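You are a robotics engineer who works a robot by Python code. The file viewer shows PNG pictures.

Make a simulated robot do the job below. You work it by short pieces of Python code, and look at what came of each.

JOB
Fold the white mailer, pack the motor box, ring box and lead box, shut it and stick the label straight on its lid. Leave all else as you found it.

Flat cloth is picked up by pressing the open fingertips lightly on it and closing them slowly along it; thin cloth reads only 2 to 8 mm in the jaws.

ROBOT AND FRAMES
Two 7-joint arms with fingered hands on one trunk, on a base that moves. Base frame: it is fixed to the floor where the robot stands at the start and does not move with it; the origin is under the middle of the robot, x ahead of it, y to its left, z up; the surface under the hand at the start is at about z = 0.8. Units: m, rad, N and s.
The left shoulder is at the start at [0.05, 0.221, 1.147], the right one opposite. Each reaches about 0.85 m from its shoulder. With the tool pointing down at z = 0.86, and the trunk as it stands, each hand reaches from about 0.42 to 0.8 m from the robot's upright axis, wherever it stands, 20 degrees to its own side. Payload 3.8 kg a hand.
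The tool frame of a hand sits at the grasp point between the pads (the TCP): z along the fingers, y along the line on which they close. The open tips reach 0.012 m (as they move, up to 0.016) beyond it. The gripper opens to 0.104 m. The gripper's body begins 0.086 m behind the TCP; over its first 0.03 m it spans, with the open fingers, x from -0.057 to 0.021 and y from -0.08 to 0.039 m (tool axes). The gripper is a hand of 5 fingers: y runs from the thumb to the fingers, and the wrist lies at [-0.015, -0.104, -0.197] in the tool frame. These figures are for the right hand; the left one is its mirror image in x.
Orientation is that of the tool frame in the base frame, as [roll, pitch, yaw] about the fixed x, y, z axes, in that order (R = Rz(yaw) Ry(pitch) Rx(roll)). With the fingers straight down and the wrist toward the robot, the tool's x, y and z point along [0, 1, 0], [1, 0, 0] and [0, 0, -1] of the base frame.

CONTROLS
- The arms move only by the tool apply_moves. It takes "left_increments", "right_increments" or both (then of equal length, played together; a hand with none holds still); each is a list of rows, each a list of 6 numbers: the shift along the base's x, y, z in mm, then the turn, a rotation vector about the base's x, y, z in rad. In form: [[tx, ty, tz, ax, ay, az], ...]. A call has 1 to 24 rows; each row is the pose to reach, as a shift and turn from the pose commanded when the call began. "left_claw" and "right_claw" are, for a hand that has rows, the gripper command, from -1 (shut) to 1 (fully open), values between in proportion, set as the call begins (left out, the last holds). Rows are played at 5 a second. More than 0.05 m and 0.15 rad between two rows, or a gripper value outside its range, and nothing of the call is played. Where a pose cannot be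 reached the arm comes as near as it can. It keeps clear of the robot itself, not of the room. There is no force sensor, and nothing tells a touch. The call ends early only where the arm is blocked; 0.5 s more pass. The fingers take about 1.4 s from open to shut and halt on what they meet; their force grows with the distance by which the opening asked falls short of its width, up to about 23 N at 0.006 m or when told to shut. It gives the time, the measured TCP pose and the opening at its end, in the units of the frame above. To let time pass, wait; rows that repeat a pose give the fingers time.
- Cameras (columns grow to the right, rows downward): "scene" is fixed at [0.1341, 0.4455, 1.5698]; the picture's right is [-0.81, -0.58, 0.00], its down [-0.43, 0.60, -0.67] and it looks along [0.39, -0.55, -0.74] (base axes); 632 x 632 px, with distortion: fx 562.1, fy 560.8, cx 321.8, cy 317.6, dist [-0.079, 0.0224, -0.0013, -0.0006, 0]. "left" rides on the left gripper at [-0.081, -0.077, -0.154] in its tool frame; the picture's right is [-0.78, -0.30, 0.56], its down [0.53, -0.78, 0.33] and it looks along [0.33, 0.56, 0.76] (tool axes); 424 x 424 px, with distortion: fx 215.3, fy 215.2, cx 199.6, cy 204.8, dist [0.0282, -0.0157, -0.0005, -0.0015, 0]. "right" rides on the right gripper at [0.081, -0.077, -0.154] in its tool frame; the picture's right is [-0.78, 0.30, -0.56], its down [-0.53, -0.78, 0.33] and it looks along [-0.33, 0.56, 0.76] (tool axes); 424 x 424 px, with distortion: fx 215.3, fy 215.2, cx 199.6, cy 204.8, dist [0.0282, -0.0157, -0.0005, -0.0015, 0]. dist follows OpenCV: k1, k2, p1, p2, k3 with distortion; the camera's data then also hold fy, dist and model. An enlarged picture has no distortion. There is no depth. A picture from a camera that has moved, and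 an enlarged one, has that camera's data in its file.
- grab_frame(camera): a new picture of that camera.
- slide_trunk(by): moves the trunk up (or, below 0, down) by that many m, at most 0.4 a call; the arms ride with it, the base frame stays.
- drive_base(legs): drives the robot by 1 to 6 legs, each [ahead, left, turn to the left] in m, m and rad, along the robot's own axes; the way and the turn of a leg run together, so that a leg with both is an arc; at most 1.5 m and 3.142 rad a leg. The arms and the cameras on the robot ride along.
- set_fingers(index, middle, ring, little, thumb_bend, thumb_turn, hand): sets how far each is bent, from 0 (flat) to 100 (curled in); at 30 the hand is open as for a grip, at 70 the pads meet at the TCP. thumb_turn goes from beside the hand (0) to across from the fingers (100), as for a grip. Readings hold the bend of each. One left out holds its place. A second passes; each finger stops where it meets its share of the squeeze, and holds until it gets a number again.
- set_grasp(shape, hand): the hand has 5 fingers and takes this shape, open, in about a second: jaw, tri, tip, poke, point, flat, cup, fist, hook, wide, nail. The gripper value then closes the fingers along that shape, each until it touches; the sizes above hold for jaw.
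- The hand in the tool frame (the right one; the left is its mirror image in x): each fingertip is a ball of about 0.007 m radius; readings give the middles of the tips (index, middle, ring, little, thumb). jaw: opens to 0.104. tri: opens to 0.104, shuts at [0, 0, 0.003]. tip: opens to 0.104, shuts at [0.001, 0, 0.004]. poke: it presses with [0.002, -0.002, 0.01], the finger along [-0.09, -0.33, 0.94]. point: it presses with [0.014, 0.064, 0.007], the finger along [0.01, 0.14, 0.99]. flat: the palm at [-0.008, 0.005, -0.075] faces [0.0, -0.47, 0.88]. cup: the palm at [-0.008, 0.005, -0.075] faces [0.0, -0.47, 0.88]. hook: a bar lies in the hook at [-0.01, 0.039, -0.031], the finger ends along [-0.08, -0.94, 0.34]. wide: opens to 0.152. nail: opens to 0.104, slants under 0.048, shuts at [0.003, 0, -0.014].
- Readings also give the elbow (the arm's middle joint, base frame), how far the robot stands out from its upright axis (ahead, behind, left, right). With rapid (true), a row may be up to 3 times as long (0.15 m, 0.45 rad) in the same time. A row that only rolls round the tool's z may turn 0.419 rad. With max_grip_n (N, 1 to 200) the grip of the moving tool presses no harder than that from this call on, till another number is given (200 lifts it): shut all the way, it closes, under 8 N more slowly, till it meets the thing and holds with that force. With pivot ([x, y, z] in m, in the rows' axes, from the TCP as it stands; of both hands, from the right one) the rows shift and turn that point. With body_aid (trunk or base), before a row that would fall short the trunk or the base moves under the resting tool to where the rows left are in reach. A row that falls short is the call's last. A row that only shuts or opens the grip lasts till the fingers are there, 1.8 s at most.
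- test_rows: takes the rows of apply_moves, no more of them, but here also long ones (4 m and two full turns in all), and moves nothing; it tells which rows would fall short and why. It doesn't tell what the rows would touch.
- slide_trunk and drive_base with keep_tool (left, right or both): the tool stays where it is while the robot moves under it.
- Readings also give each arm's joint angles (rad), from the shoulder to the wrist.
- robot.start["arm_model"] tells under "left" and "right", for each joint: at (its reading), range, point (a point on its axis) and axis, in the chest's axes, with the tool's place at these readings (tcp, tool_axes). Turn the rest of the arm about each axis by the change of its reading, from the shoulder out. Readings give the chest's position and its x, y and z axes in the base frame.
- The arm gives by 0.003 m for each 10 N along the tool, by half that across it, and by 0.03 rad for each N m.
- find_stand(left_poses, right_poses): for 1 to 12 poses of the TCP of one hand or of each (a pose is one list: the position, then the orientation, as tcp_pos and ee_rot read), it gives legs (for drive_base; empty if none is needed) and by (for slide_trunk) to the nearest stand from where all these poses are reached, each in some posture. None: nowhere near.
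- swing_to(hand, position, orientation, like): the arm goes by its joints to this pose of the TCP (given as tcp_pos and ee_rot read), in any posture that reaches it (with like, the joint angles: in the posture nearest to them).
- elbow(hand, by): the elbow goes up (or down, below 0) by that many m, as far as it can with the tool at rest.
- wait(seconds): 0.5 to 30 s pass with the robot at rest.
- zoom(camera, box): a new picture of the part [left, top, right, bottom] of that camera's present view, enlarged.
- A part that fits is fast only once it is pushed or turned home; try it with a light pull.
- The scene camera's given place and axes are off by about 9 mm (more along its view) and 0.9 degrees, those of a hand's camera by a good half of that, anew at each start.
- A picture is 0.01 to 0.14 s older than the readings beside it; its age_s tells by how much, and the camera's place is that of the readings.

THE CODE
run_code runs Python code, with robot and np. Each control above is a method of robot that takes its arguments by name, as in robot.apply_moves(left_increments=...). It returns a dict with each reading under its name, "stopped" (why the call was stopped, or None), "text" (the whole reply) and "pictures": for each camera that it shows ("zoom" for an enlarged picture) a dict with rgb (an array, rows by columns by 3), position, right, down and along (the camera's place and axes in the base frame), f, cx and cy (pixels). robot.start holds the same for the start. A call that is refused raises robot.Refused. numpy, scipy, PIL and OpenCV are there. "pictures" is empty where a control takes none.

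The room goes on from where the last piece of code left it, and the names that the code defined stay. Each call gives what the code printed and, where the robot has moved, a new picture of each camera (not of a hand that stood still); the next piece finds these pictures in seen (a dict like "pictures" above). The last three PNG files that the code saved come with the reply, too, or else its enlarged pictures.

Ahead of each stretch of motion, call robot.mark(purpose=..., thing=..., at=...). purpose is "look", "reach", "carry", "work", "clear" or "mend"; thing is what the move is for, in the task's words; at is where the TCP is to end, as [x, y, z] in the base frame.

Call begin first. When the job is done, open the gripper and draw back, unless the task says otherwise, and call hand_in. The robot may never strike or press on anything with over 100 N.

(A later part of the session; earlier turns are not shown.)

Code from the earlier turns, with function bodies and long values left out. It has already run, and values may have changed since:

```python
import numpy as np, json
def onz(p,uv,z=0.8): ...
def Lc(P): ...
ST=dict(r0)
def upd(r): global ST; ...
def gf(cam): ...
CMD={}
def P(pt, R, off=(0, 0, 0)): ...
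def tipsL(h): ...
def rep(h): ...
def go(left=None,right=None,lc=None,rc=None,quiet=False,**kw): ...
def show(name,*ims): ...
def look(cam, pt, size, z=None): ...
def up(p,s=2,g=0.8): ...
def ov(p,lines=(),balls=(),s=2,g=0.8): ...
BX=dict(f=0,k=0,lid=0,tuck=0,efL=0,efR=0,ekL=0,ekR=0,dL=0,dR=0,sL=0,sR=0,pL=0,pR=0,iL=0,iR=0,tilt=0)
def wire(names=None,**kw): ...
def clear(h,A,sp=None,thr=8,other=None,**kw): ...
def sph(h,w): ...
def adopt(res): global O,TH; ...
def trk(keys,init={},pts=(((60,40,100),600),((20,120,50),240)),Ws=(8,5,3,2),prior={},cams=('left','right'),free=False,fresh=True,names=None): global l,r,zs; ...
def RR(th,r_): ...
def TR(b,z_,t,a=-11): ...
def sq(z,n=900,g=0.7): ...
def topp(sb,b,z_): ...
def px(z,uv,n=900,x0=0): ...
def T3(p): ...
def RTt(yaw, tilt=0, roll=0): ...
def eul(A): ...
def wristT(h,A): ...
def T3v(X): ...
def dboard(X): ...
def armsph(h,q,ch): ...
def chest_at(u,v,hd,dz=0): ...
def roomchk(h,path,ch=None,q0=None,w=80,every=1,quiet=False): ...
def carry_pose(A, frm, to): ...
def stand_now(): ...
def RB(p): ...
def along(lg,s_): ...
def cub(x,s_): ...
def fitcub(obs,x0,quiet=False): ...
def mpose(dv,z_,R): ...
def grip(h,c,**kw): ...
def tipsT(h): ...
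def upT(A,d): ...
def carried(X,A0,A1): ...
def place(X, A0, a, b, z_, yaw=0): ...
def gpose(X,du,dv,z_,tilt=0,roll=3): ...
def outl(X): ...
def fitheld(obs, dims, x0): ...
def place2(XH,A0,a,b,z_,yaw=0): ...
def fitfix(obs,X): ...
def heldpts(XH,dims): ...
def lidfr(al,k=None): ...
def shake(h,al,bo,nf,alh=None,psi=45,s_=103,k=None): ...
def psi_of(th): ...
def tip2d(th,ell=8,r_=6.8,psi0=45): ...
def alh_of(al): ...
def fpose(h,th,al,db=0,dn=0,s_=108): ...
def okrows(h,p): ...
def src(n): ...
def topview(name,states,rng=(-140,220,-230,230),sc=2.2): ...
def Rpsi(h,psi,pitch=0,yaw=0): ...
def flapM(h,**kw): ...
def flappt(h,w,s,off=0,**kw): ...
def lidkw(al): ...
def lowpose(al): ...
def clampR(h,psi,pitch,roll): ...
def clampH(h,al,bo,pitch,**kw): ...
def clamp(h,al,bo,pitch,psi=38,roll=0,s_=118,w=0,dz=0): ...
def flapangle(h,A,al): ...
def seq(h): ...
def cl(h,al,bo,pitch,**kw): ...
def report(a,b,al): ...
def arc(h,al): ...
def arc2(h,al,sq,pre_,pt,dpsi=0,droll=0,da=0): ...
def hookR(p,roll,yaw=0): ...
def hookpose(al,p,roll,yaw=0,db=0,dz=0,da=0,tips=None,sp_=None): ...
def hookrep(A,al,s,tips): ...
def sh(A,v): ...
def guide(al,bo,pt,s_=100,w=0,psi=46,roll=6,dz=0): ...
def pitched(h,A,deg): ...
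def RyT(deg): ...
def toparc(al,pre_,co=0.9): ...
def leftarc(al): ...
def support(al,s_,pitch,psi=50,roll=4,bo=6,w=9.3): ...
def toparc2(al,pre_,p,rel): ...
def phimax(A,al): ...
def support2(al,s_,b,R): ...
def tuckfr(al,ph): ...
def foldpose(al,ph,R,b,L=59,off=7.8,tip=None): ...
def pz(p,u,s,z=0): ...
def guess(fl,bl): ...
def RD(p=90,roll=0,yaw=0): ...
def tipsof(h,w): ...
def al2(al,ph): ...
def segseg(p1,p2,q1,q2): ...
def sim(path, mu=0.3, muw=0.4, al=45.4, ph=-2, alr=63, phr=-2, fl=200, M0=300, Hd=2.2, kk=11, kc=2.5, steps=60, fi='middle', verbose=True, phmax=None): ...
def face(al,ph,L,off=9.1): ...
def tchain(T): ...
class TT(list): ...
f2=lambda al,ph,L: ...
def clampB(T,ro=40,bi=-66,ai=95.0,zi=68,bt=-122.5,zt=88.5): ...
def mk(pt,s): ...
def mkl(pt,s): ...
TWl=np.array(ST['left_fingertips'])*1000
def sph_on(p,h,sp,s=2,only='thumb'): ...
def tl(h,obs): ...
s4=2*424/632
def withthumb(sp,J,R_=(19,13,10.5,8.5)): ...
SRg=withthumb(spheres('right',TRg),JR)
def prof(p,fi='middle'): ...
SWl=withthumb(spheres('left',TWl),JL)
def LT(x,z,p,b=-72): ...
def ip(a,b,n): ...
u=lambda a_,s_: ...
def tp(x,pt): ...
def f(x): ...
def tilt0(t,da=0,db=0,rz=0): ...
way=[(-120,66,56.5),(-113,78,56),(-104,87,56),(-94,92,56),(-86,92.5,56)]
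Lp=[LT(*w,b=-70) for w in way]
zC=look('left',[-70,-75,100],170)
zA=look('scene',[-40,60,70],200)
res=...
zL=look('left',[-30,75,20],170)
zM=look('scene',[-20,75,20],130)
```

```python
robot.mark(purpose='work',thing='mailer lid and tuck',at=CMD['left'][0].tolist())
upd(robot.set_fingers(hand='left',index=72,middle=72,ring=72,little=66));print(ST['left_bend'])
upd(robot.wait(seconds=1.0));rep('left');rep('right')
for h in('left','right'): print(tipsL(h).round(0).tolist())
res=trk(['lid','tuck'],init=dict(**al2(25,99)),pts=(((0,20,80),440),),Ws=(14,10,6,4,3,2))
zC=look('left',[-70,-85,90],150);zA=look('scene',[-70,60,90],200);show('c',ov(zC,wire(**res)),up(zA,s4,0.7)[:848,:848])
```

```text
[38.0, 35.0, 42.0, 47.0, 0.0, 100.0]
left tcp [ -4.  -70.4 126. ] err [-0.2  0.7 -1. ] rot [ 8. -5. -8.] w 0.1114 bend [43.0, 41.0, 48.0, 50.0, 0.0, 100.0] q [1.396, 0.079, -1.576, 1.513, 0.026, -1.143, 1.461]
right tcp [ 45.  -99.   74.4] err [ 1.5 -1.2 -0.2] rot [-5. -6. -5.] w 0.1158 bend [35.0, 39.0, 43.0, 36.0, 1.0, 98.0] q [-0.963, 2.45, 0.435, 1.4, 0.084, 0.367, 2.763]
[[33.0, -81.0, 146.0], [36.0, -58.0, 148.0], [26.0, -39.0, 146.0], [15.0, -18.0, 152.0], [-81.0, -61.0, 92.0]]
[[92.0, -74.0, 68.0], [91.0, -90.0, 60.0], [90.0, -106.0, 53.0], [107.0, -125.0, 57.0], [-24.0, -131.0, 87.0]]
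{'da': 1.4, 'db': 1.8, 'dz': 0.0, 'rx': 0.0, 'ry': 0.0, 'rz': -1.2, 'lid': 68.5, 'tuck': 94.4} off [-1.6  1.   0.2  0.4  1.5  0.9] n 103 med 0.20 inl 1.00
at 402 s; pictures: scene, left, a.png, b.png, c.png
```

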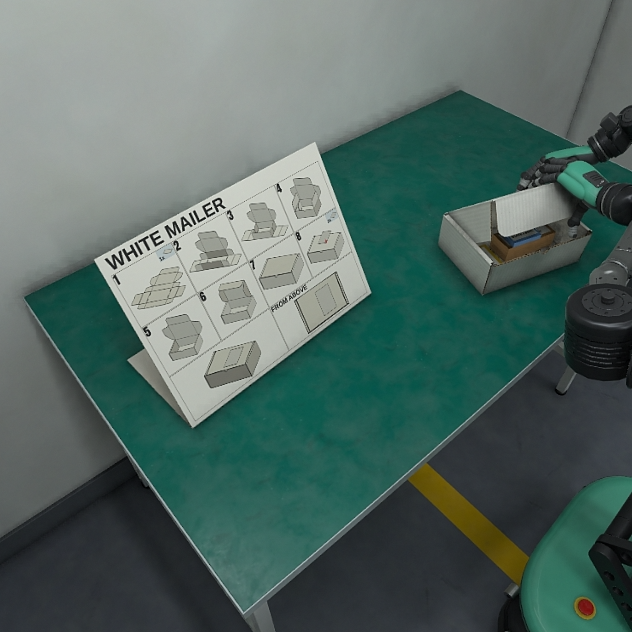

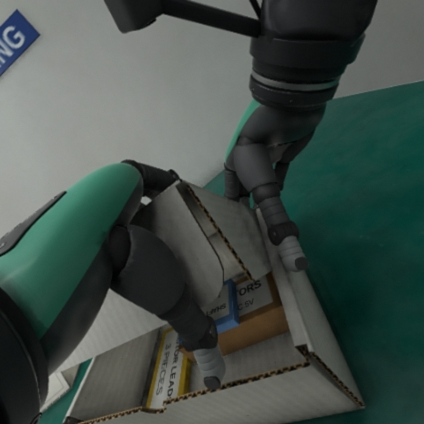

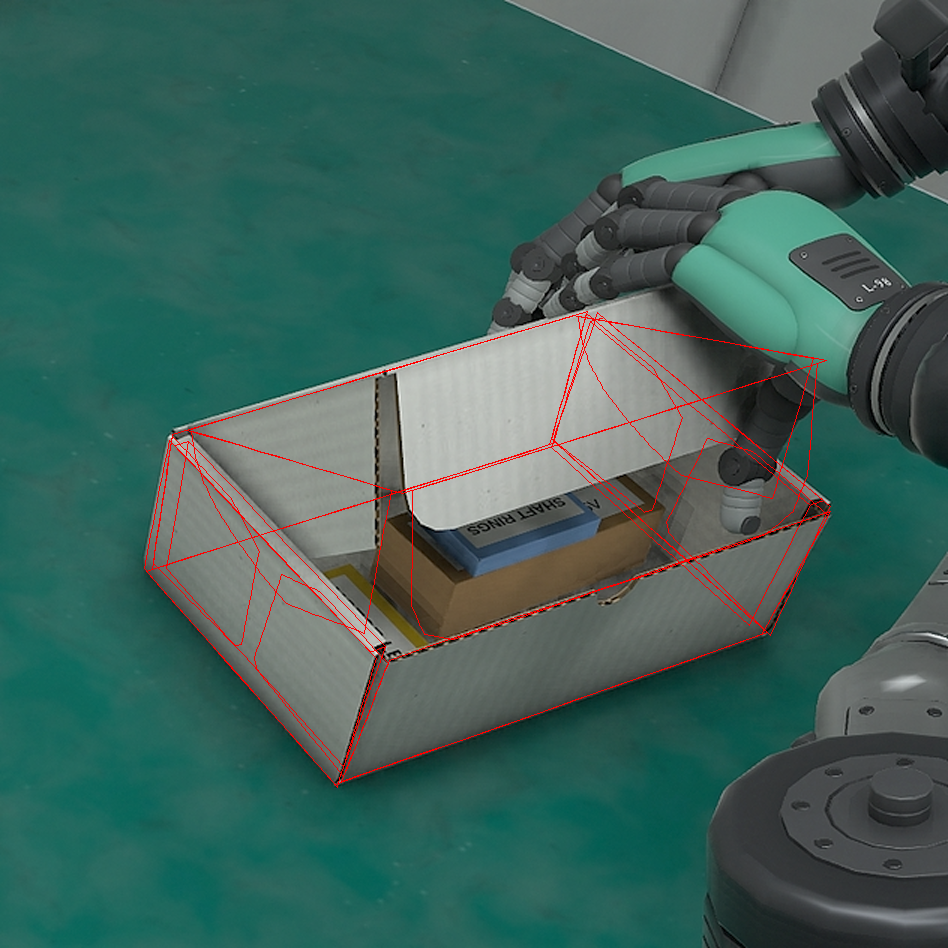

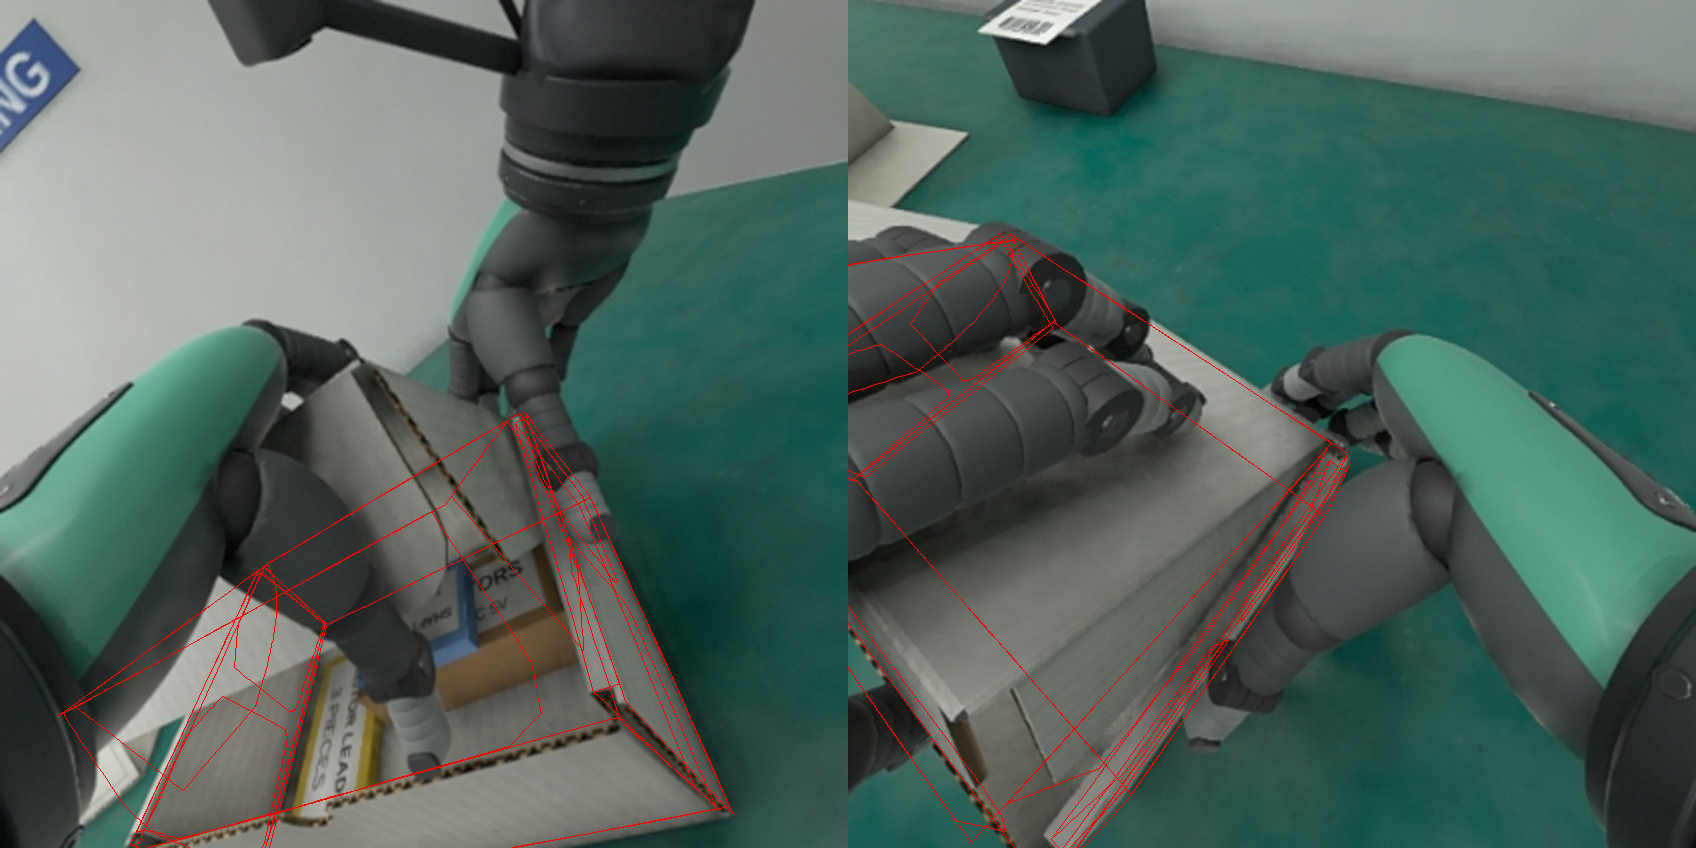

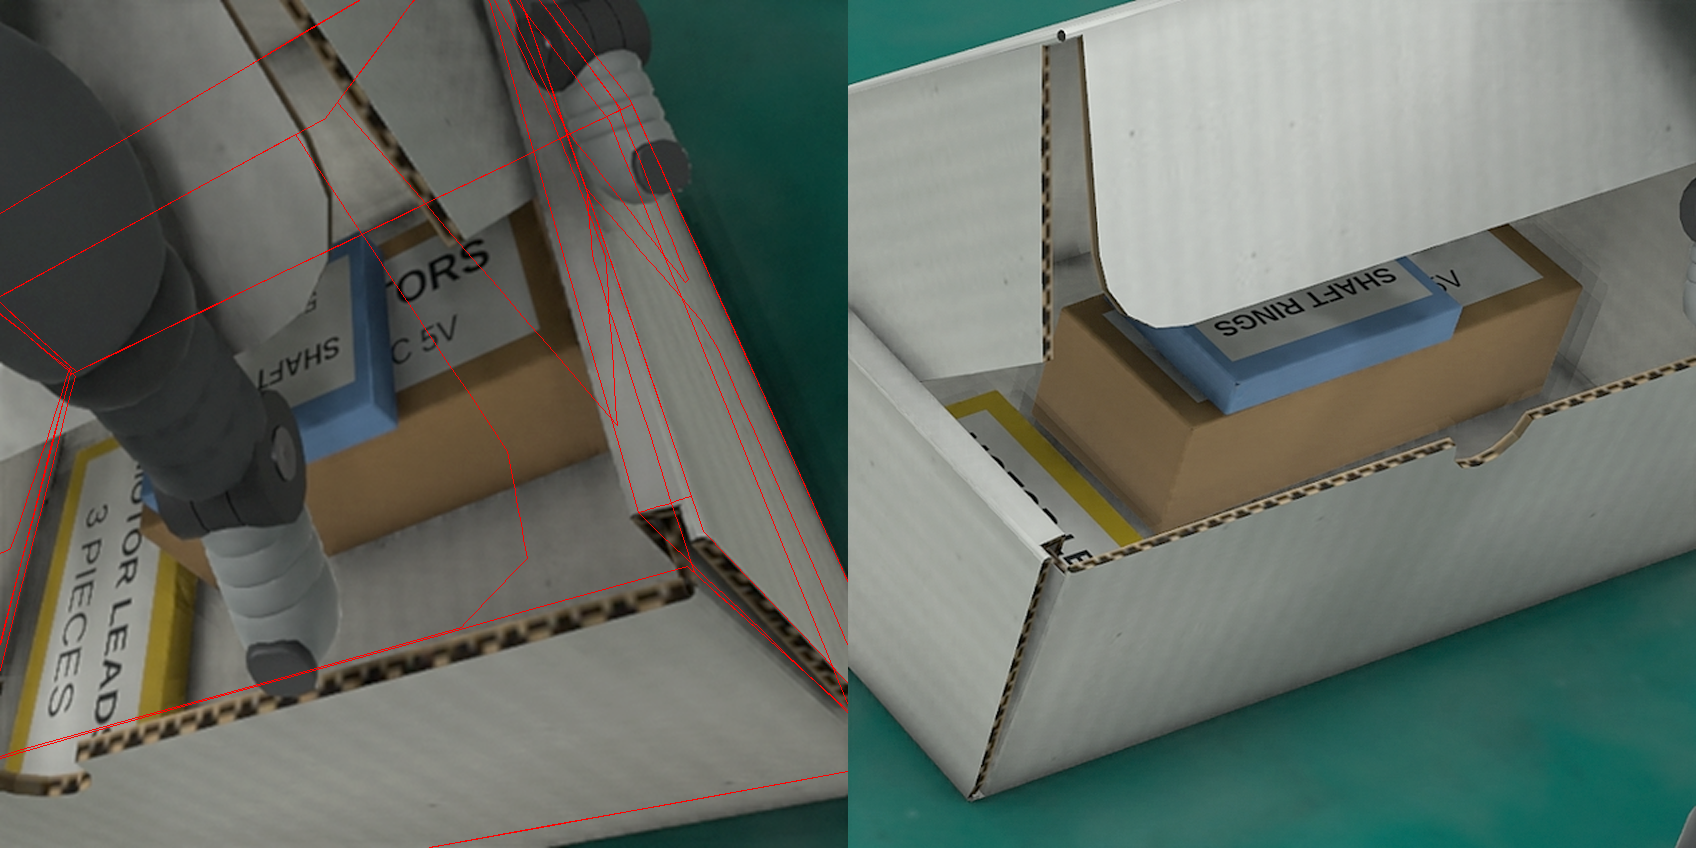

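```python
res=trk(['lid','tuck','k','f'],init=dict(da=1.4,db=1.8,rz=-1.2,**al2(43,105)),pts=(((0,20,80),440),),Ws=(8,6,4,3,2))
print(np.round(np.array(ST['left_fingertips'])*1000,1).tolist())
zC=look('left',[-60,-70,115],110);zA=look('scene',[-60,-60,120],170);show('c',ov(zC,wire(**res)),ov(zA,wire(**res),s=s4)[:848,:848])
```

```text
{'da': 1.8, 'db': 1.4, 'dz': 0.0, 'rx': 0.0, 'ry': -0.0, 'rz': -1.1, 'lid': 51.2, 'tuck': 108.8, 'k': 85.7, 'f': 85.7} off [-1.7  1.9  0.2 -0.5  1.5  1.3] n 177 med 0.19 inl 1.00
[[-10.9, 41.7, 4.6], [12.0, 45.7, 4.9], [31.3, 36.3, 0.5], [52.1, 31.0, -10.1], [11.1, -82.2, -15.1]]
at 402 s; pictures: a.png, b.png, c.png
```

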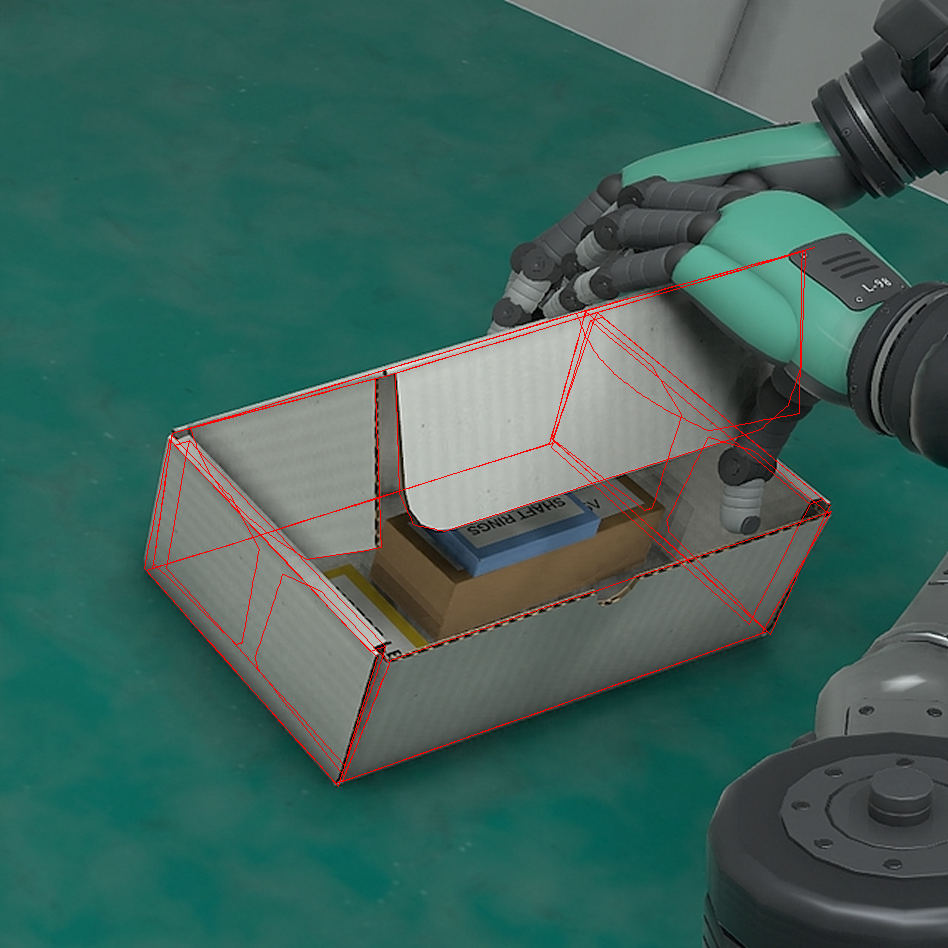

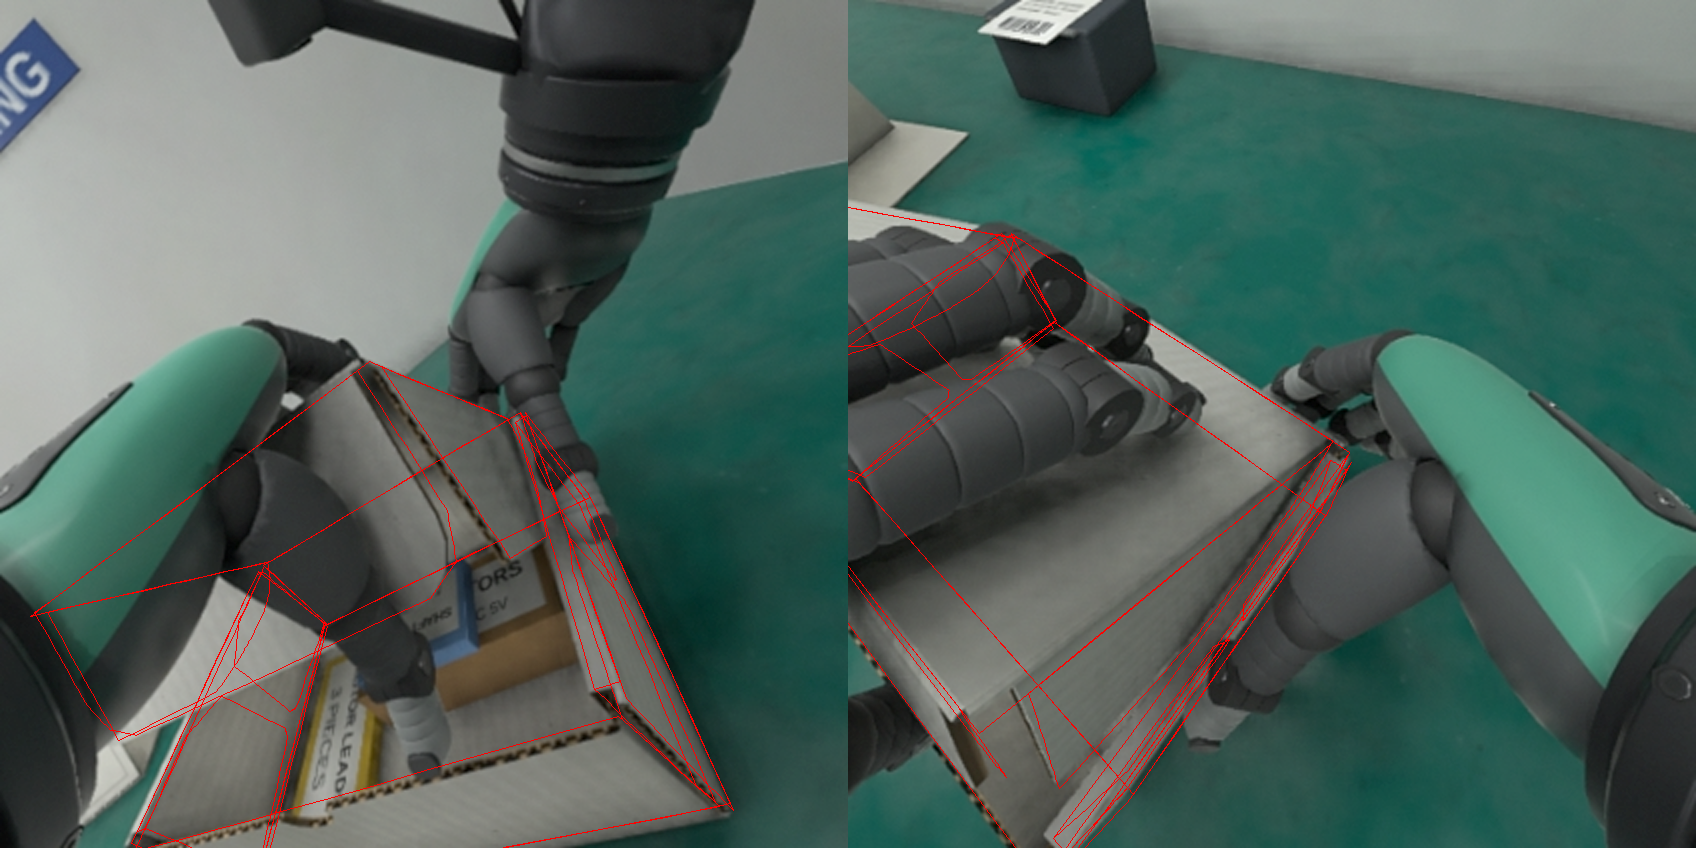

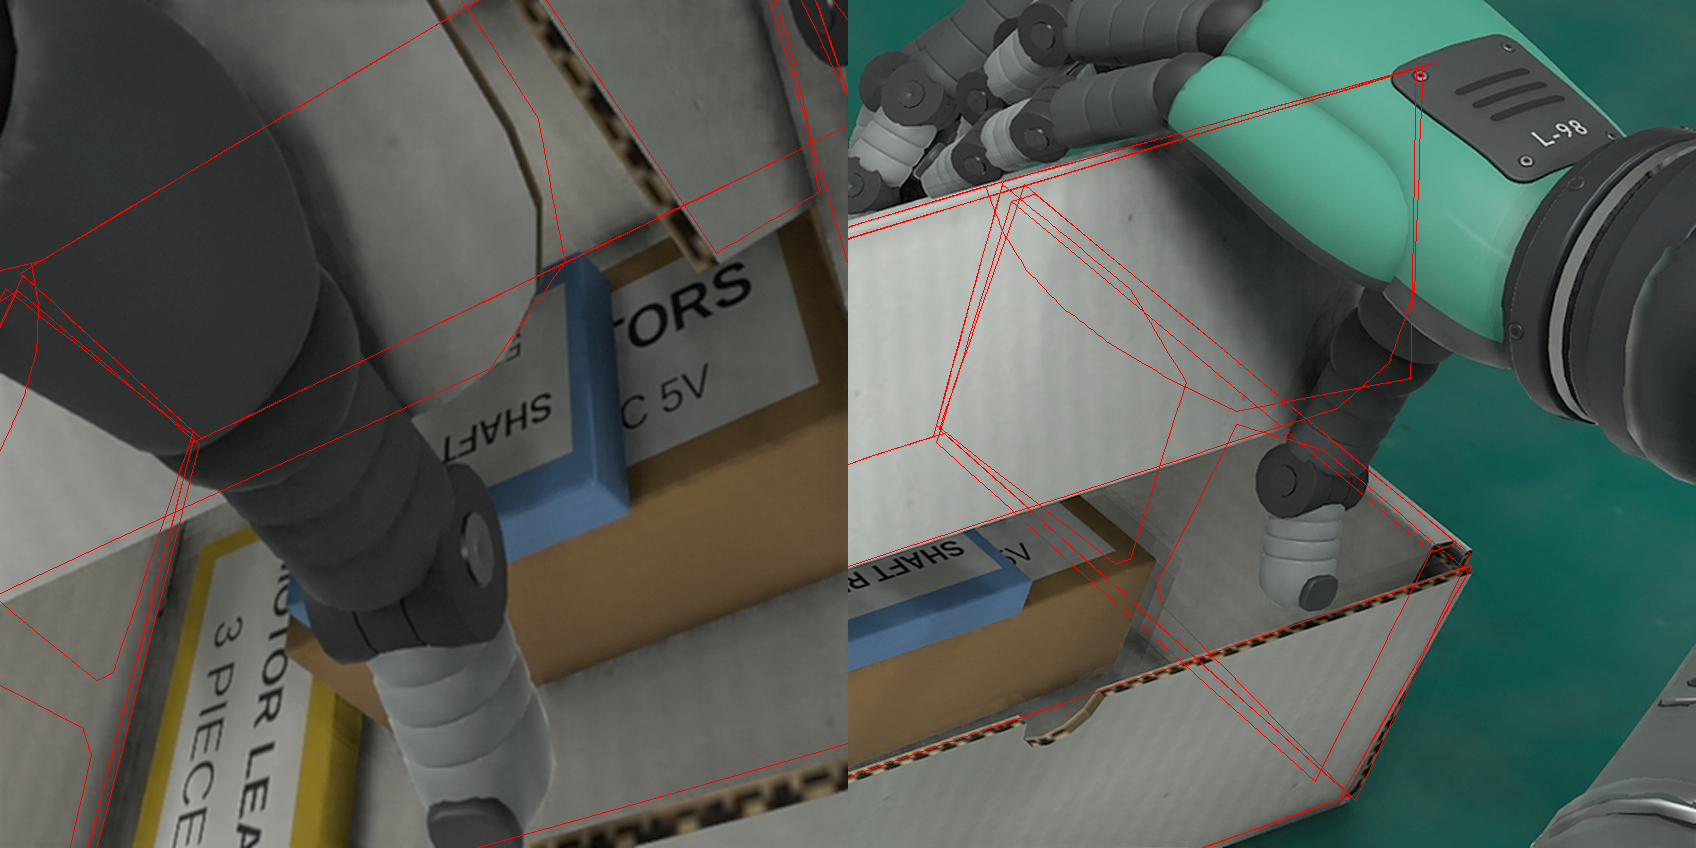

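```python
print({k:v for k,v in ST.items() if 'left' in k or not k.startswith('right')})
import linecache,re
hits=[]
for fn,ent in list(linecache.cache.items()):
    if isinstance(ent,tuple) and len(ent)>=3 and not fn.endswith('.py'):
        for ln in ent[2]:
            if 'max_grip_n' in ln: hits.append((fn,ln.strip()[:170]))
print(len(hits));[print(h_) for h_ in hits[-12:]]
```

```text
395]\nright_tcp_pos: [0.405, -0.2879, 0.931]\nright_ee_rot: [3.141, -0.002, 1.571]\nright_gripper_width: 0.1033\nright_shape: jaw\nright_bend: [30.0, 30.0, 30.0, 30.0, 30.0, 97.0]\nright_fingertips: [[0.0068, 0.0586, 0.0031], [-0.0107, 0.0589, 0.0038], [-0.0284, 0.0583, -0.0003], [-0.0432, 0.057, -0.0188], [-0.0003, -0.0594, 0.002]]\nright_joint angles: [-0.26, 1.279, 0.403, 2.464, 0.946, -1.299, 0.778]\nright_elbow: [0.0438, -0.5039, 1.0703]\ntrunk travel left (down, up): [-0.225, 0.231]\nrobot x, y, heading: [0.0007, -0.0016, -0.004]\nstands out: [0.566, 0.316, 0.453, 0.58]\nchest position: [0.0124, 0.0003, 1.1524]\nchest axes: [[0.99, 0.0, -0.141], [0.0, 1.0, 0.0], [0.141, 0.0, 0.99]]', 'clock': 401.7, 'left_tcp_pos': [0.3059, -0.5452, 0.9253], 'left_ee_rot': [2.543, -0.008, 1.106], 'left_gripper_width': 0.1114, 'left_shape': 'fingers', 'left_bend': [43.0, 41.0, 48.0, 50.0, 0.0, 100.0], 'left_fingertips': [[-0.0109, 0.0417, 0.0046], [0.012, 0.0457, 0.0049], [0.0313, 0.0363, 0.0005], [0.0521, 0.031, -0.0101], [0.0111, -0.0822, -0.0151]], 'left_joint angles': [1.396, 0.079, -1.576, 1.513, 0.026, -1.143, 1.461], 'left_elbow': [0.1154, -0.1154, 1.0537], 'trunk travel left (down, up)': [-0.225, 0.232], 'robot x, y, heading': [-0.243, -0.2793, -0.15], 'stands out': [0.695, 0.372, 0.361, 0.471], 'chest position': [-0.2301, -0.2791, 1.1516], 'chest axes': [[0.9786, -0.1499, -0.1411], [0.1514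, 0.9885, -0.0001], [0.1395, -0.0213, 0.99]], 'pictures': {'scene': {'position': array([0.134, 0.446, 1.57 ]), 'right': array([-0.812, -0.583,  0.   ]), 'down': array([-0.432,  0.603, -0.671]), 'along': array([ 0.391, -0.545, -0.742]), 'f': 562.1, 'cx': 321.8, 'cy': 317.6, 'fy': 560.8, 'dist': array([-0.079,  0.022, -0.001, -0.001,  0.   ]), 'model': 'radial', 'age_s': 0.091, 'rgb': array([[[169, 174, 171],
        [169, 175, 171],
        [168, 174, 169],
        ...,
        [106, 112, 108],
        [107, 113, 109],
        [107, 113, 110]],

       [[168, 174, 170],
        [169, 175, 171],
        [168, 174, 170],
        ...,
        [107, 113, 108],
        [108, 114, 110],
        [106, 112, 109]],

       [[168, 174, 170],
        [169, 176, 172],
        [168, 174, 170],
        ...,
        [106, 113, 109],
        [105, 112, 108],
        [106, 112, 109]],

       ...,

       [[ 46,  50,  55],
        [ 45,  50,  55],
        [ 45,  49,  55],
        ...,
        [ 26,  30,  30],
        [ 24,  28,  27],
        [ 25,  27,  28]],

       [[ 46,  50,  55],
        [ 45,  49,  54],
        [ 46,  49,  55],
        ...,
        [ 24,  27,  28],
        [ 24,  27,  27],
        [ 25,  27,  28]],

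       [[ 46,  49,  55],
        [ 45,  49,  54],
        [ 46,  50,  55],
        ...,
        [ 25,  27,  29],
        [ 25,  27,  28],
        [ 24,  26,  27]]], shape=(632, 632, 3), dtype=uint8)}, 'right': {'position': array([ 0.327, -0.206,  1.085]), 'right': array([ 0.296, -0.776,  0.558]), 'down': array([-0.777, -0.535, -0.332]), 'along': array([ 0.555, -0.336, -0.761]), 'f': 215.3, 'cx': 199.6, 'cy': 204.8, 'fy': 215.2, 'dist': array([ 0.028, -0.016, -0.001, -0.002,  0.   ]), 'model': 'radial', 'age_s': 0.03, 'rgb': array([[[183, 183, 173],
        [183, 185, 174],
        [182, 185, 173],
        ...,
        [148, 154, 146],
        [151, 156, 148],
        [149, 154, 147]],

       [[182, 183, 173],
        [182, 184, 174],
        [182, 184, 174],
        ...,
        [151, 156, 149],
        [150, 155, 147],
        [149, 153, 146]],

       [[181, 184, 172],
        [181, 183, 172],
        [183, 186, 175],
        ...,
        [151, 155, 148],
        [152, 156, 148],
        [151, 155, 148]],

       ...,

       [[ 19,  79,  68],
        [ 19,  78,  67],
        [ 20,  78,  68],
        ...,
        [  9,   9,   9],
        [  8,   8,   7],
        [  6,   6,   5]],

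       [[ 19,  78,  67],
        [ 20,  79,  67],
        [ 20,  78,  67],
        ...,
        [  7,   7,   7],
        [  5,   5,   3],
        [  6,   6,   5]],

       [[ 20,  80,  69],
        [ 21,  80,  69],
        [ 21,  79,  68],
        ...,
        [  7,   7,   6],
        [  4,   4,   2],
        [  4,   4,   2]]], shape=(424, 424, 3), dtype=uint8)}, 'left': {'position': array([0.413, 0.04 , 1.192]), 'right': array([-0.296, -0.776, -0.557]), 'down': array([-0.777,  0.535, -0.331]), 'along': array([ 0.555,  0.336, -0.761]), 'f': 215.3, 'cx': 199.6, 'cy': 204.8, 'fy': 215.2, 'dist': array([ 0.028, -0.016, -0.001, -0.002,  0.   ]), 'model': 'radial', 'age_s': 0.033, 'rgb': array([[[161, 168, 163],
        [161, 167, 161],
        [163, 167, 161],
        ...,
        [144, 145, 134],
        [143, 144, 133],
        [145, 144, 135]],

       [[160, 166, 162],
        [161, 167, 162],
        [162, 167, 161],
        ...,
        [144, 145, 134],
        [144, 144, 134],
        [146, 145, 135]],

       [[161, 166, 162],
        [160, 166, 160],
        [161, 167, 161],
        ...,
        [145, 145, 134],
        [145, 145, 135],
        [145, 145, 135]],

       ...,

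       [[  4,   3,   4],
        [  5,   5,   5],
        [  8,   9,   9],
        ...,
        [ 44,  84,  76],
        [ 42,  82,  74],
        [ 42,  81,  74]],

       [[  4,   4,   4],
        [  6,   6,   6],
        [  7,   8,   7],
        ...,
        [ 43,  84,  76],
        [ 43,  83,  76],
        [ 43,  83,  76]],

       [[  4,   5,   5],
        [  6,   7,   6],
        [  8,   9,   8],
        ...,
        [ 43,  84,  76],
        [ 43,  83,  76],
        [ 44,  84,  77]]], shape=(424, 424, 3), dtype=uint8)}}, 'arm_model': {'left': {'at': [1.18072, 0.636, -0.71244, 2.11761, 0.78226, -1.90503, 0.93131], 'range': [[-1.15192, 2.96706], [-0.40143, 2.56563], [-2.56563, 2.56563], [0.03491, 2.51327], [-2.86234, 2.86234], [-2.00713, 2.00713], [-3.00197, 3.00197]], 'point': [[0.0397, 0.1521, 0.0002], [0.0397, 0.2212, 0.0002], [0.1049, 0.2732, -0.0266], [0.2762, 0.379, -0.0727], [0.3223, 0.3064, -0.0057], [0.3592, 0.1374, 0.135], [0.3982, 0.1374, 0.0962]], 'axis': [[0.0, -1.0, 0.0], [0.38, 0.0, 0.925], [-0.7441, -0.594, 0.3058], [0.1674, -0.6089, -0.7754], [-0.1655, 0.758, -0.6309], [-0.5664, -0.5968, -0.5684], [-0.7084, 0.0001, 0.7058]], 'slides': [False, False, False, False, False, False, False], 'tcp': [0.4904, 0.1223, -0.0456], 'tool_axes': [[0.0, 1.0, -0.0001], [0.99, 0.0, 0.141], [0.141, -0.0001, -0.99]]}, 'right': {'at': [-0.25936, 1.27968, 0.40352, 2.4651, 0.9451, -1.2994, 0.77859], 'range': [[-1.15192, 2.96706], [-0.40143, 2.56563], [-2.56563, 2.56563], [0.03491, 2.51327], [-2.86234, 2.86234], [-2.00713, 2.00713], [-3.00197, 3.00197]], 'point': [[0.0397, -0.152, 0.0002], [0.0397, -0.221, 0.0002], [0.0333, -0.305, -0.0241], [0.0474, -0.5041, -0.077], [0.1395, -0.4535, -0.0481], [0.2899, -0.3026, 0.0181], [0.3289, -0.3027, -0.0207]], 'axis': [[0.0, -1.0, 0.0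], [-0.9666, 0.0, 0.2562], [-0.0736, -0.9579, -0.2775], [-0.1539, -0.264, 0.9522], [0.6743, 0.6763, 0.2965], [0.4953, -0.712, 0.4977], [0.7085, -0.0005, -0.7058]], 'slides': [False, False, False, False, False, False, False], 'tcp': [0.4211, -0.2877, -0.1625], 'tool_axes': [[0.0005, 1.0, -0.0002], [0.99, -0.0005, 0.1411], [0.1411, -0.0003, -0.99]]}}, "left joints allow a turn about the tool's z of": [1.396, -1.222], 'taken': ''}
10
('code80', "go(left=seg(CMD['left'],A1,n=3)+[A1]*2,lc=-1,max_grip_n=18)")
('code87', 'go(left=path,lc=-1,max_grip_n=200)')
('code119', "go(left=[CMD['left']],lc=-1,max_grip_n=200)")
('code157', 'go(left=[G2]*2,lc=-1,max_grip_n=16)')
('code166', "go(left=[GR2],lc=-1,max_grip_n=12);print(tipsT('left'))")
('code171', "grip('left',-1,max_grip_n=12);print(tipsT('left'))")
('code174', "go(left=seg(CMD['left'],upT(GL_,[0,0,19]),n=6)+[upT(GL_,[0,0,9]),upT(GL_,[0,0,3]),GL_],lc=116/76-1,max_grip_n=9);print(tipsT('left'))")
('code185', 'go(left=pl,right=pr,lc=104/76-1,rc=1,max_grip_n=200)')
('code186', 'go(left=pl,right=pr,lc=104/76-1,rc=1,max_grip_n=200)')
('code279', "if 'max_grip_n' in ln: hits.append((fn,ln.strip()[:170]))")
at 402 s; pictures: none, as the robot has not moved
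```

```python
adopt({k:res[k] for k in('da','db','rz','lid','tuck','f','k')})
print(tipsL('left').round(1).tolist())
A=CMD['left']
robot.mark(purpose='work',thing='mailer lid and tuck',at=sh(A,[-7,0,0])[0].tolist())
go(left=[sh(A,[-3.5,0,-0.5]),sh(A,[-7,0,-1])])
for h in('left','right'): print(tipsL(h).round(0).tolist())
rep('right')
z1=look('scene',[0,20,80],440);l=gf('left');show('a',ov(z1,wire(),s=1.5));show('b',ov(l,wire()))
```

```text
O [ 0.344 -0.484  0.799] TH -28.89 edge a -202.3
[[33.1, -81.5, 145.6], [35.6, -58.5, 147.8], [24.6, -39.6, 146.3], [13.5, -19.3, 152.2], [-81.2, -63.5, 92.2]]
TEXT ["left joints allow a turn about the tool's z of: [1.396, -1.222]"]
left tcp [-10.3 -71.6 127. ] err [0.9 1.  1. ] rot [ 8. -3. -6.] w 0.1111 bend [43.0, 41.0, 48.0, 50.0, 0.0, 100.0] q [1.389, 0.091, -1.576, 1.543, 0.019, -1.161, 1.466]
[[27.0, -81.0, 147.0], [30.0, -58.0, 149.0], [19.0, -39.0, 147.0], [8.0, -19.0, 153.0], [-86.0, -65.0, 92.0]]
[[91.0, -75.0, 68.0], [90.0, -90.0, 59.0], [88.0, -106.0, 54.0], [107.0, -124.0, 56.0], [-24.0, -133.0, 87.0]]
right tcp [ 44.8 -99.8  74. ] err [ 1.2 -1.4 -0.6] rot [-6. -4. -4.] w 0.115 bend [35.0, 40.0, 45.0, 36.0, 1.0, 98.0] q [-0.963, 2.45, 0.435, 1.4, 0.084, 0.367, 2.763]
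at 403 s; pictures: scene, left, a.png, b.png
```

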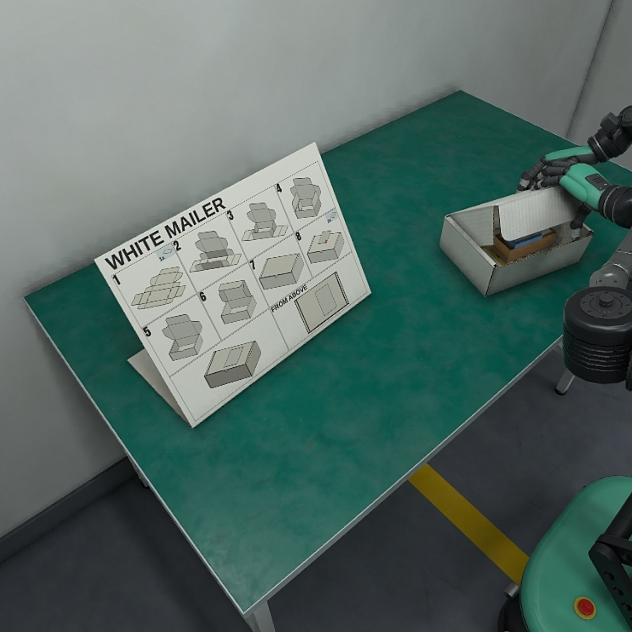

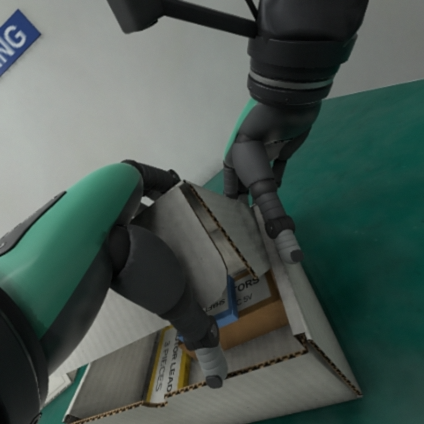

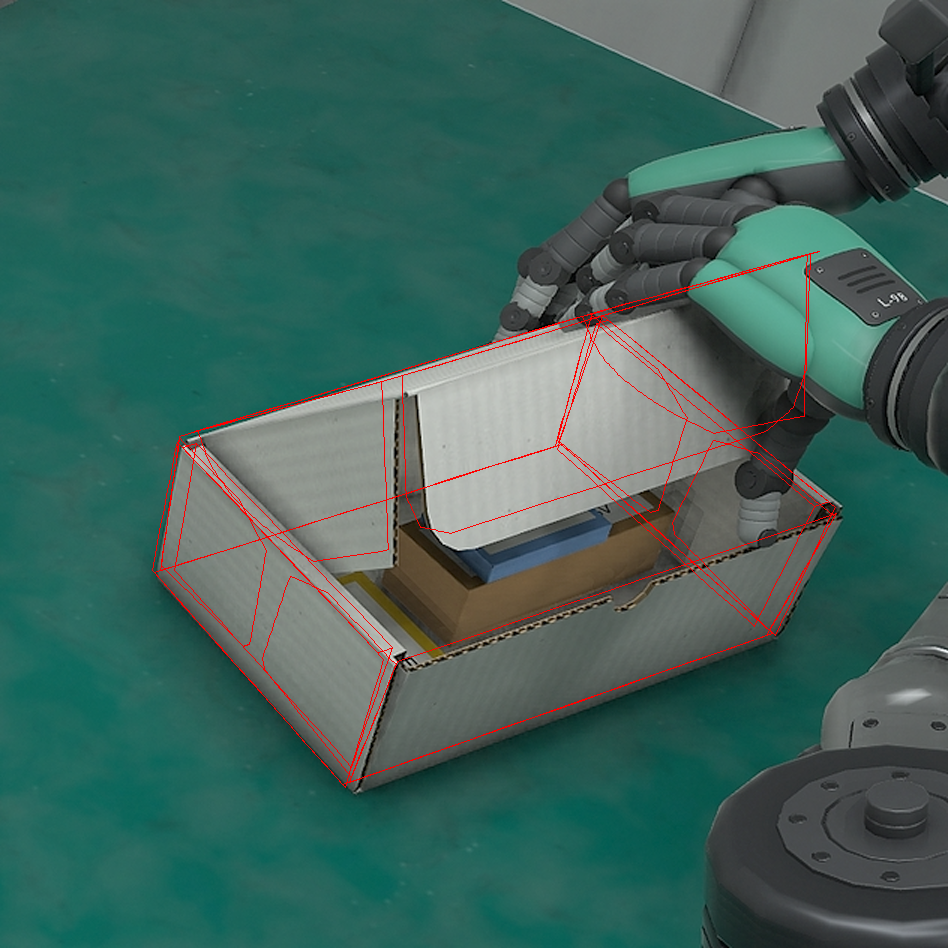

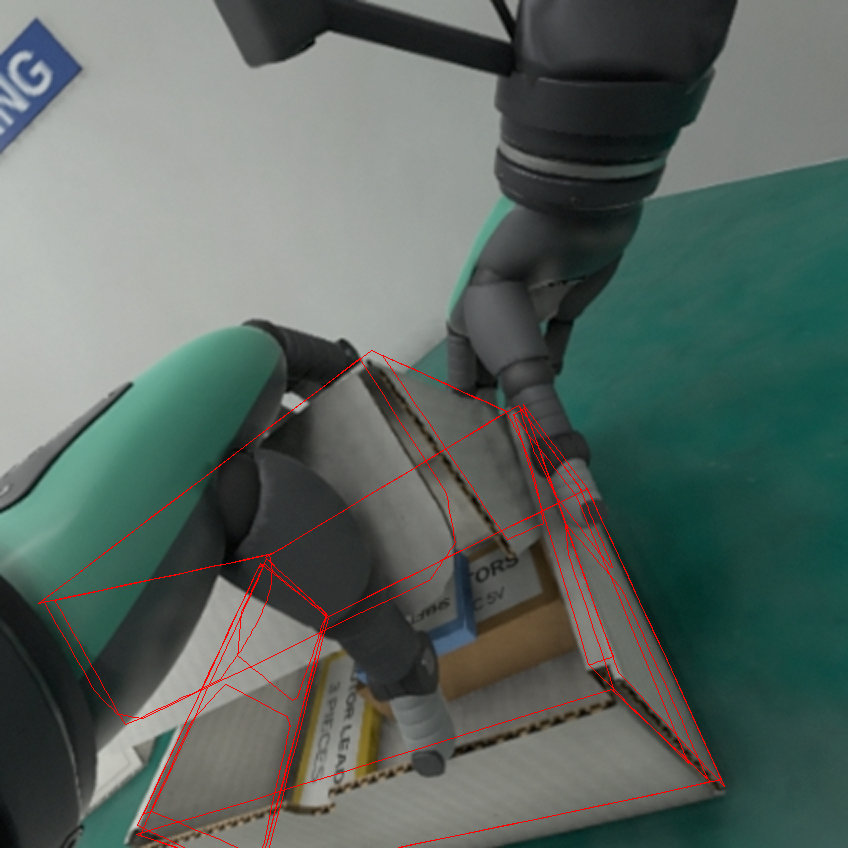

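```python
res=trk(['lid','tuck'],init=dict(da=-4,**al2(41.5,106)),pts=(((0,20,80),440),),Ws=(8,6,4,3,2))
adopt({k:res[k] for k in('da','db','rz','lid','tuck')})
T120=np.array([0,-68,-2.]);print(Lc(T120/1000@CMD['left'][1].T+CMD['left'][0]).round(0),tipsL('left').round(0).tolist(),tipsL('right').round(0).tolist())
S120=sph('left',104)
Lp=[P([x_,-70,z_],RD(p_),T120) for x_,z_,p_ in((-76,98,56),(-93,111,57),(-108,127,59),(-120,147,62),(-124,168,65),(-122,184,68))]
print(okrows('left',Lp))
for A,ph in zip(Lp,(100,88,75,60,56,56)): print(Lc(A[0]).round(0),clear('left',A,sp=S120,thr=10,other=(CMD['right'],SRg),**al2(43,ph)),clear('left',A,sp=SWl,thr=10,other=(CMD['right'],SRg),**al2(43,ph)))
```

```text
{'da': -4.1, 'db': -0.6, 'dz': 0.0, 'rx': 0.0, 'ry': -0.0, 'rz': 1.0, 'lid': 53.0, 'tuck': 107.1} off [-0.9  3.   0.5 -0.3  1.8  1.2] n 175 med 0.19 inl 0.99
O [ 0.341 -0.483  0.799] TH -27.89 edge a -198.2
[-66. -74.  90.] [[30.0, -81.0, 147.0], [33.0, -58.0, 149.0], [22.0, -39.0, 147.0], [11.0, -19.0, 153.0], [-83.0, -63.0, 92.0]] [[93.0, -76.0, 68.0], [92.0, -91.0, 59.0], [90.0, -107.0, 54.0], [109.0, -125.0, 56.0], [-22.0, -132.0, 87.0]]
True
[-19. -70. 134.] ['lid:little0 8', 'tuck:thumb2 -1'] ['tuck:thumb1 3']
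[-35. -70. 146.] ['tuck:thumb2 2'] ['tuck:thumb1 8']
[-49. -70. 160.] ['tuck:thumb2 6'] []
[-59. -70. 177.] ['tuck:thumb2 8'] []
[-62. -70. 195.] ['tuck:thumbT 6'] []
[-58. -70. 208.] [] []
at 403 s; pictures: a.png, b.png
```

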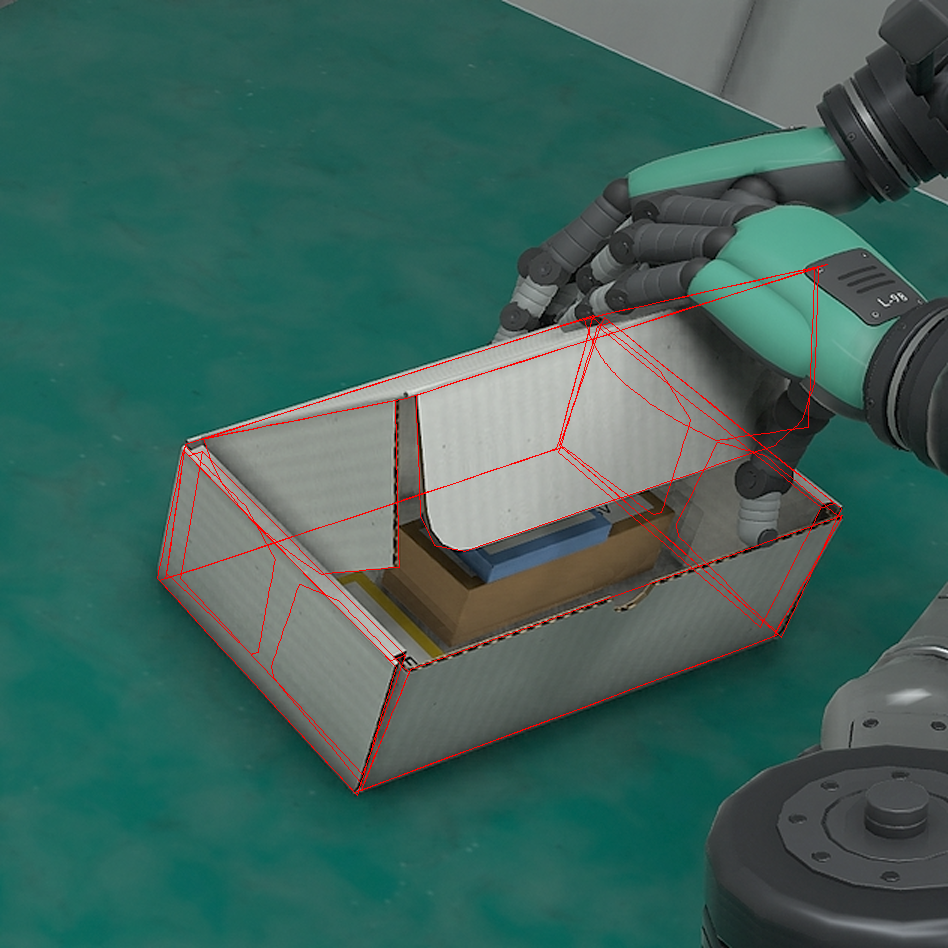

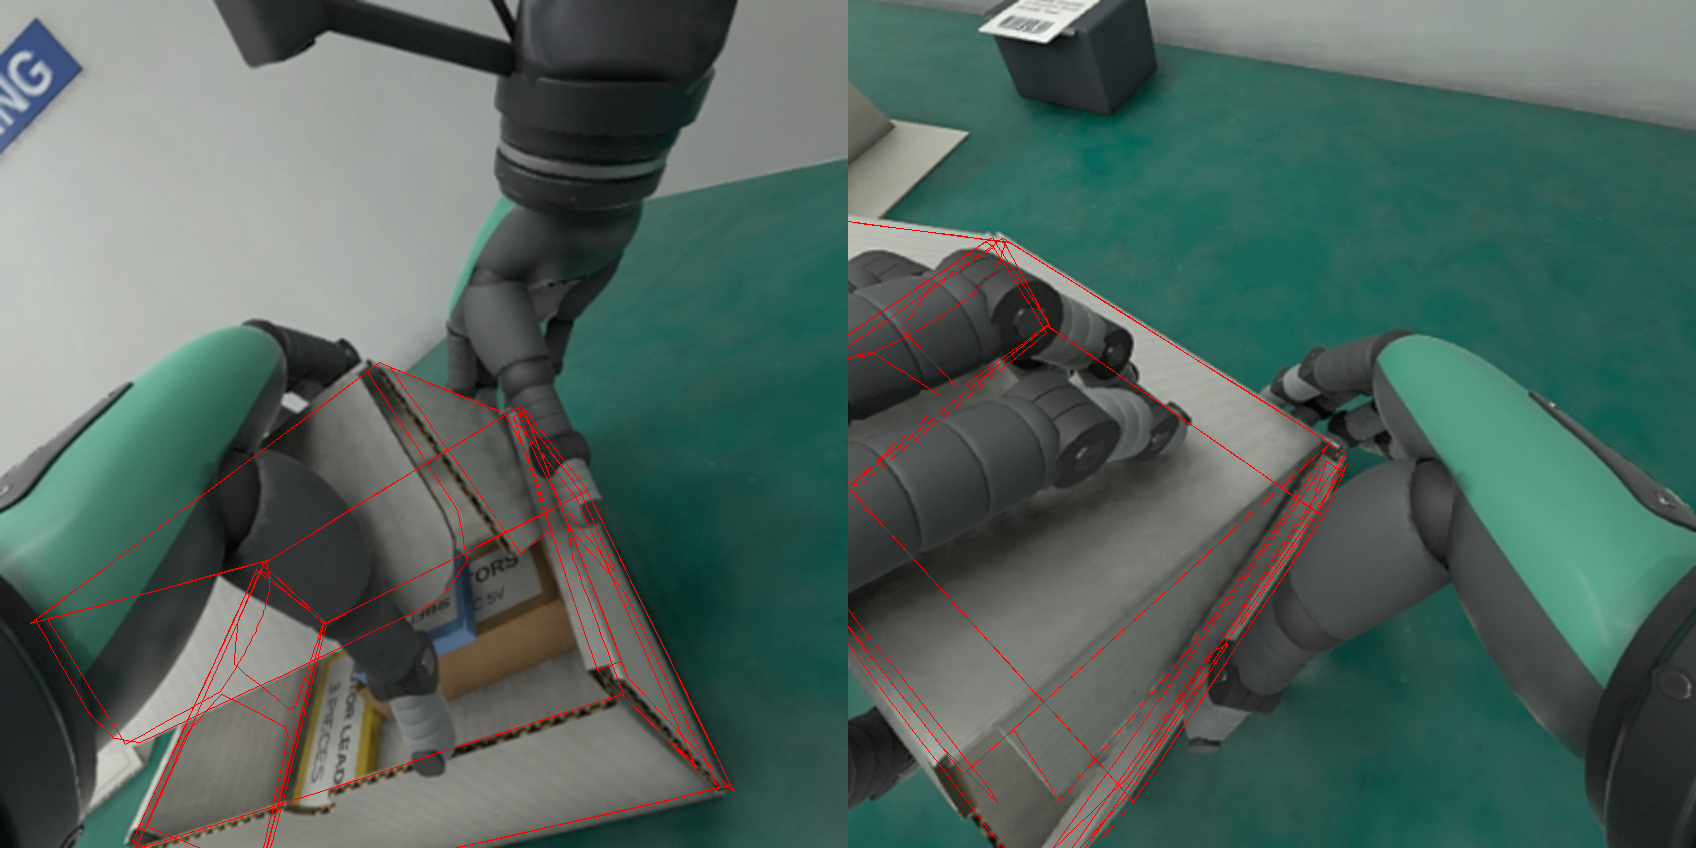

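```python
Lp=[P([x_,-70,z_],RD(p_),T120) for x_,z_,p_ in((-73,97,56),(-91,108,57),(-108,122,59),(-122,141,62),(-128,163,65),(-124,184,68))]
print(okrows('left',Lp))
robot.mark(purpose='mend',thing='mailer tuck',at=Lp[-1][0].tolist())
go(left=Lp,lc=120/76-1)
for h in('left','right'): print(tipsL(h).round(0).tolist())
res=trk(['lid','tuck'],init=dict(**al2(42,58)),pts=(((0,20,100),460),),Ws=(14,10,6,4,3,2))
```

```text
True
TEXT ["left joints allow a turn about the tool's z of: [2.618, -1.571]"]
left tcp [-59.3 -68.6 207.1] err [ 0.9  1.4 -0.5] rot [ 9.  2. -1.] w 0.131 bend [26.0, 26.0, 25.0, 27.0, 0.0, 100.0] q [1.518, 0.14, -1.386, 1.737, 0.44, -1.384, 1.223]
[[1.0, -76.0, 233.0], [2.0, -57.0, 232.0], [1.0, -41.0, 235.0], [-11.0, -26.0, 250.0], [-136.0, -66.0, 186.0]]
[[94.0, -76.0, 68.0], [93.0, -91.0, 59.0], [92.0, -107.0, 53.0], [109.0, -125.0, 56.0], [-21.0, -132.0, 87.0]]
{'da': -0.2, 'db': 3.0, 'dz': -0.0, 'rx': 0.0, 'ry': 0.0, 'rz': 0.9, 'lid': 54.5, 'tuck': 56.9} off [ 0.4  0.8 -0.8 -0.5  1.6  1. ] n 203 med 0.25 inl 1.00
at 405 s; pictures: scene, left, a.png, b.png
```

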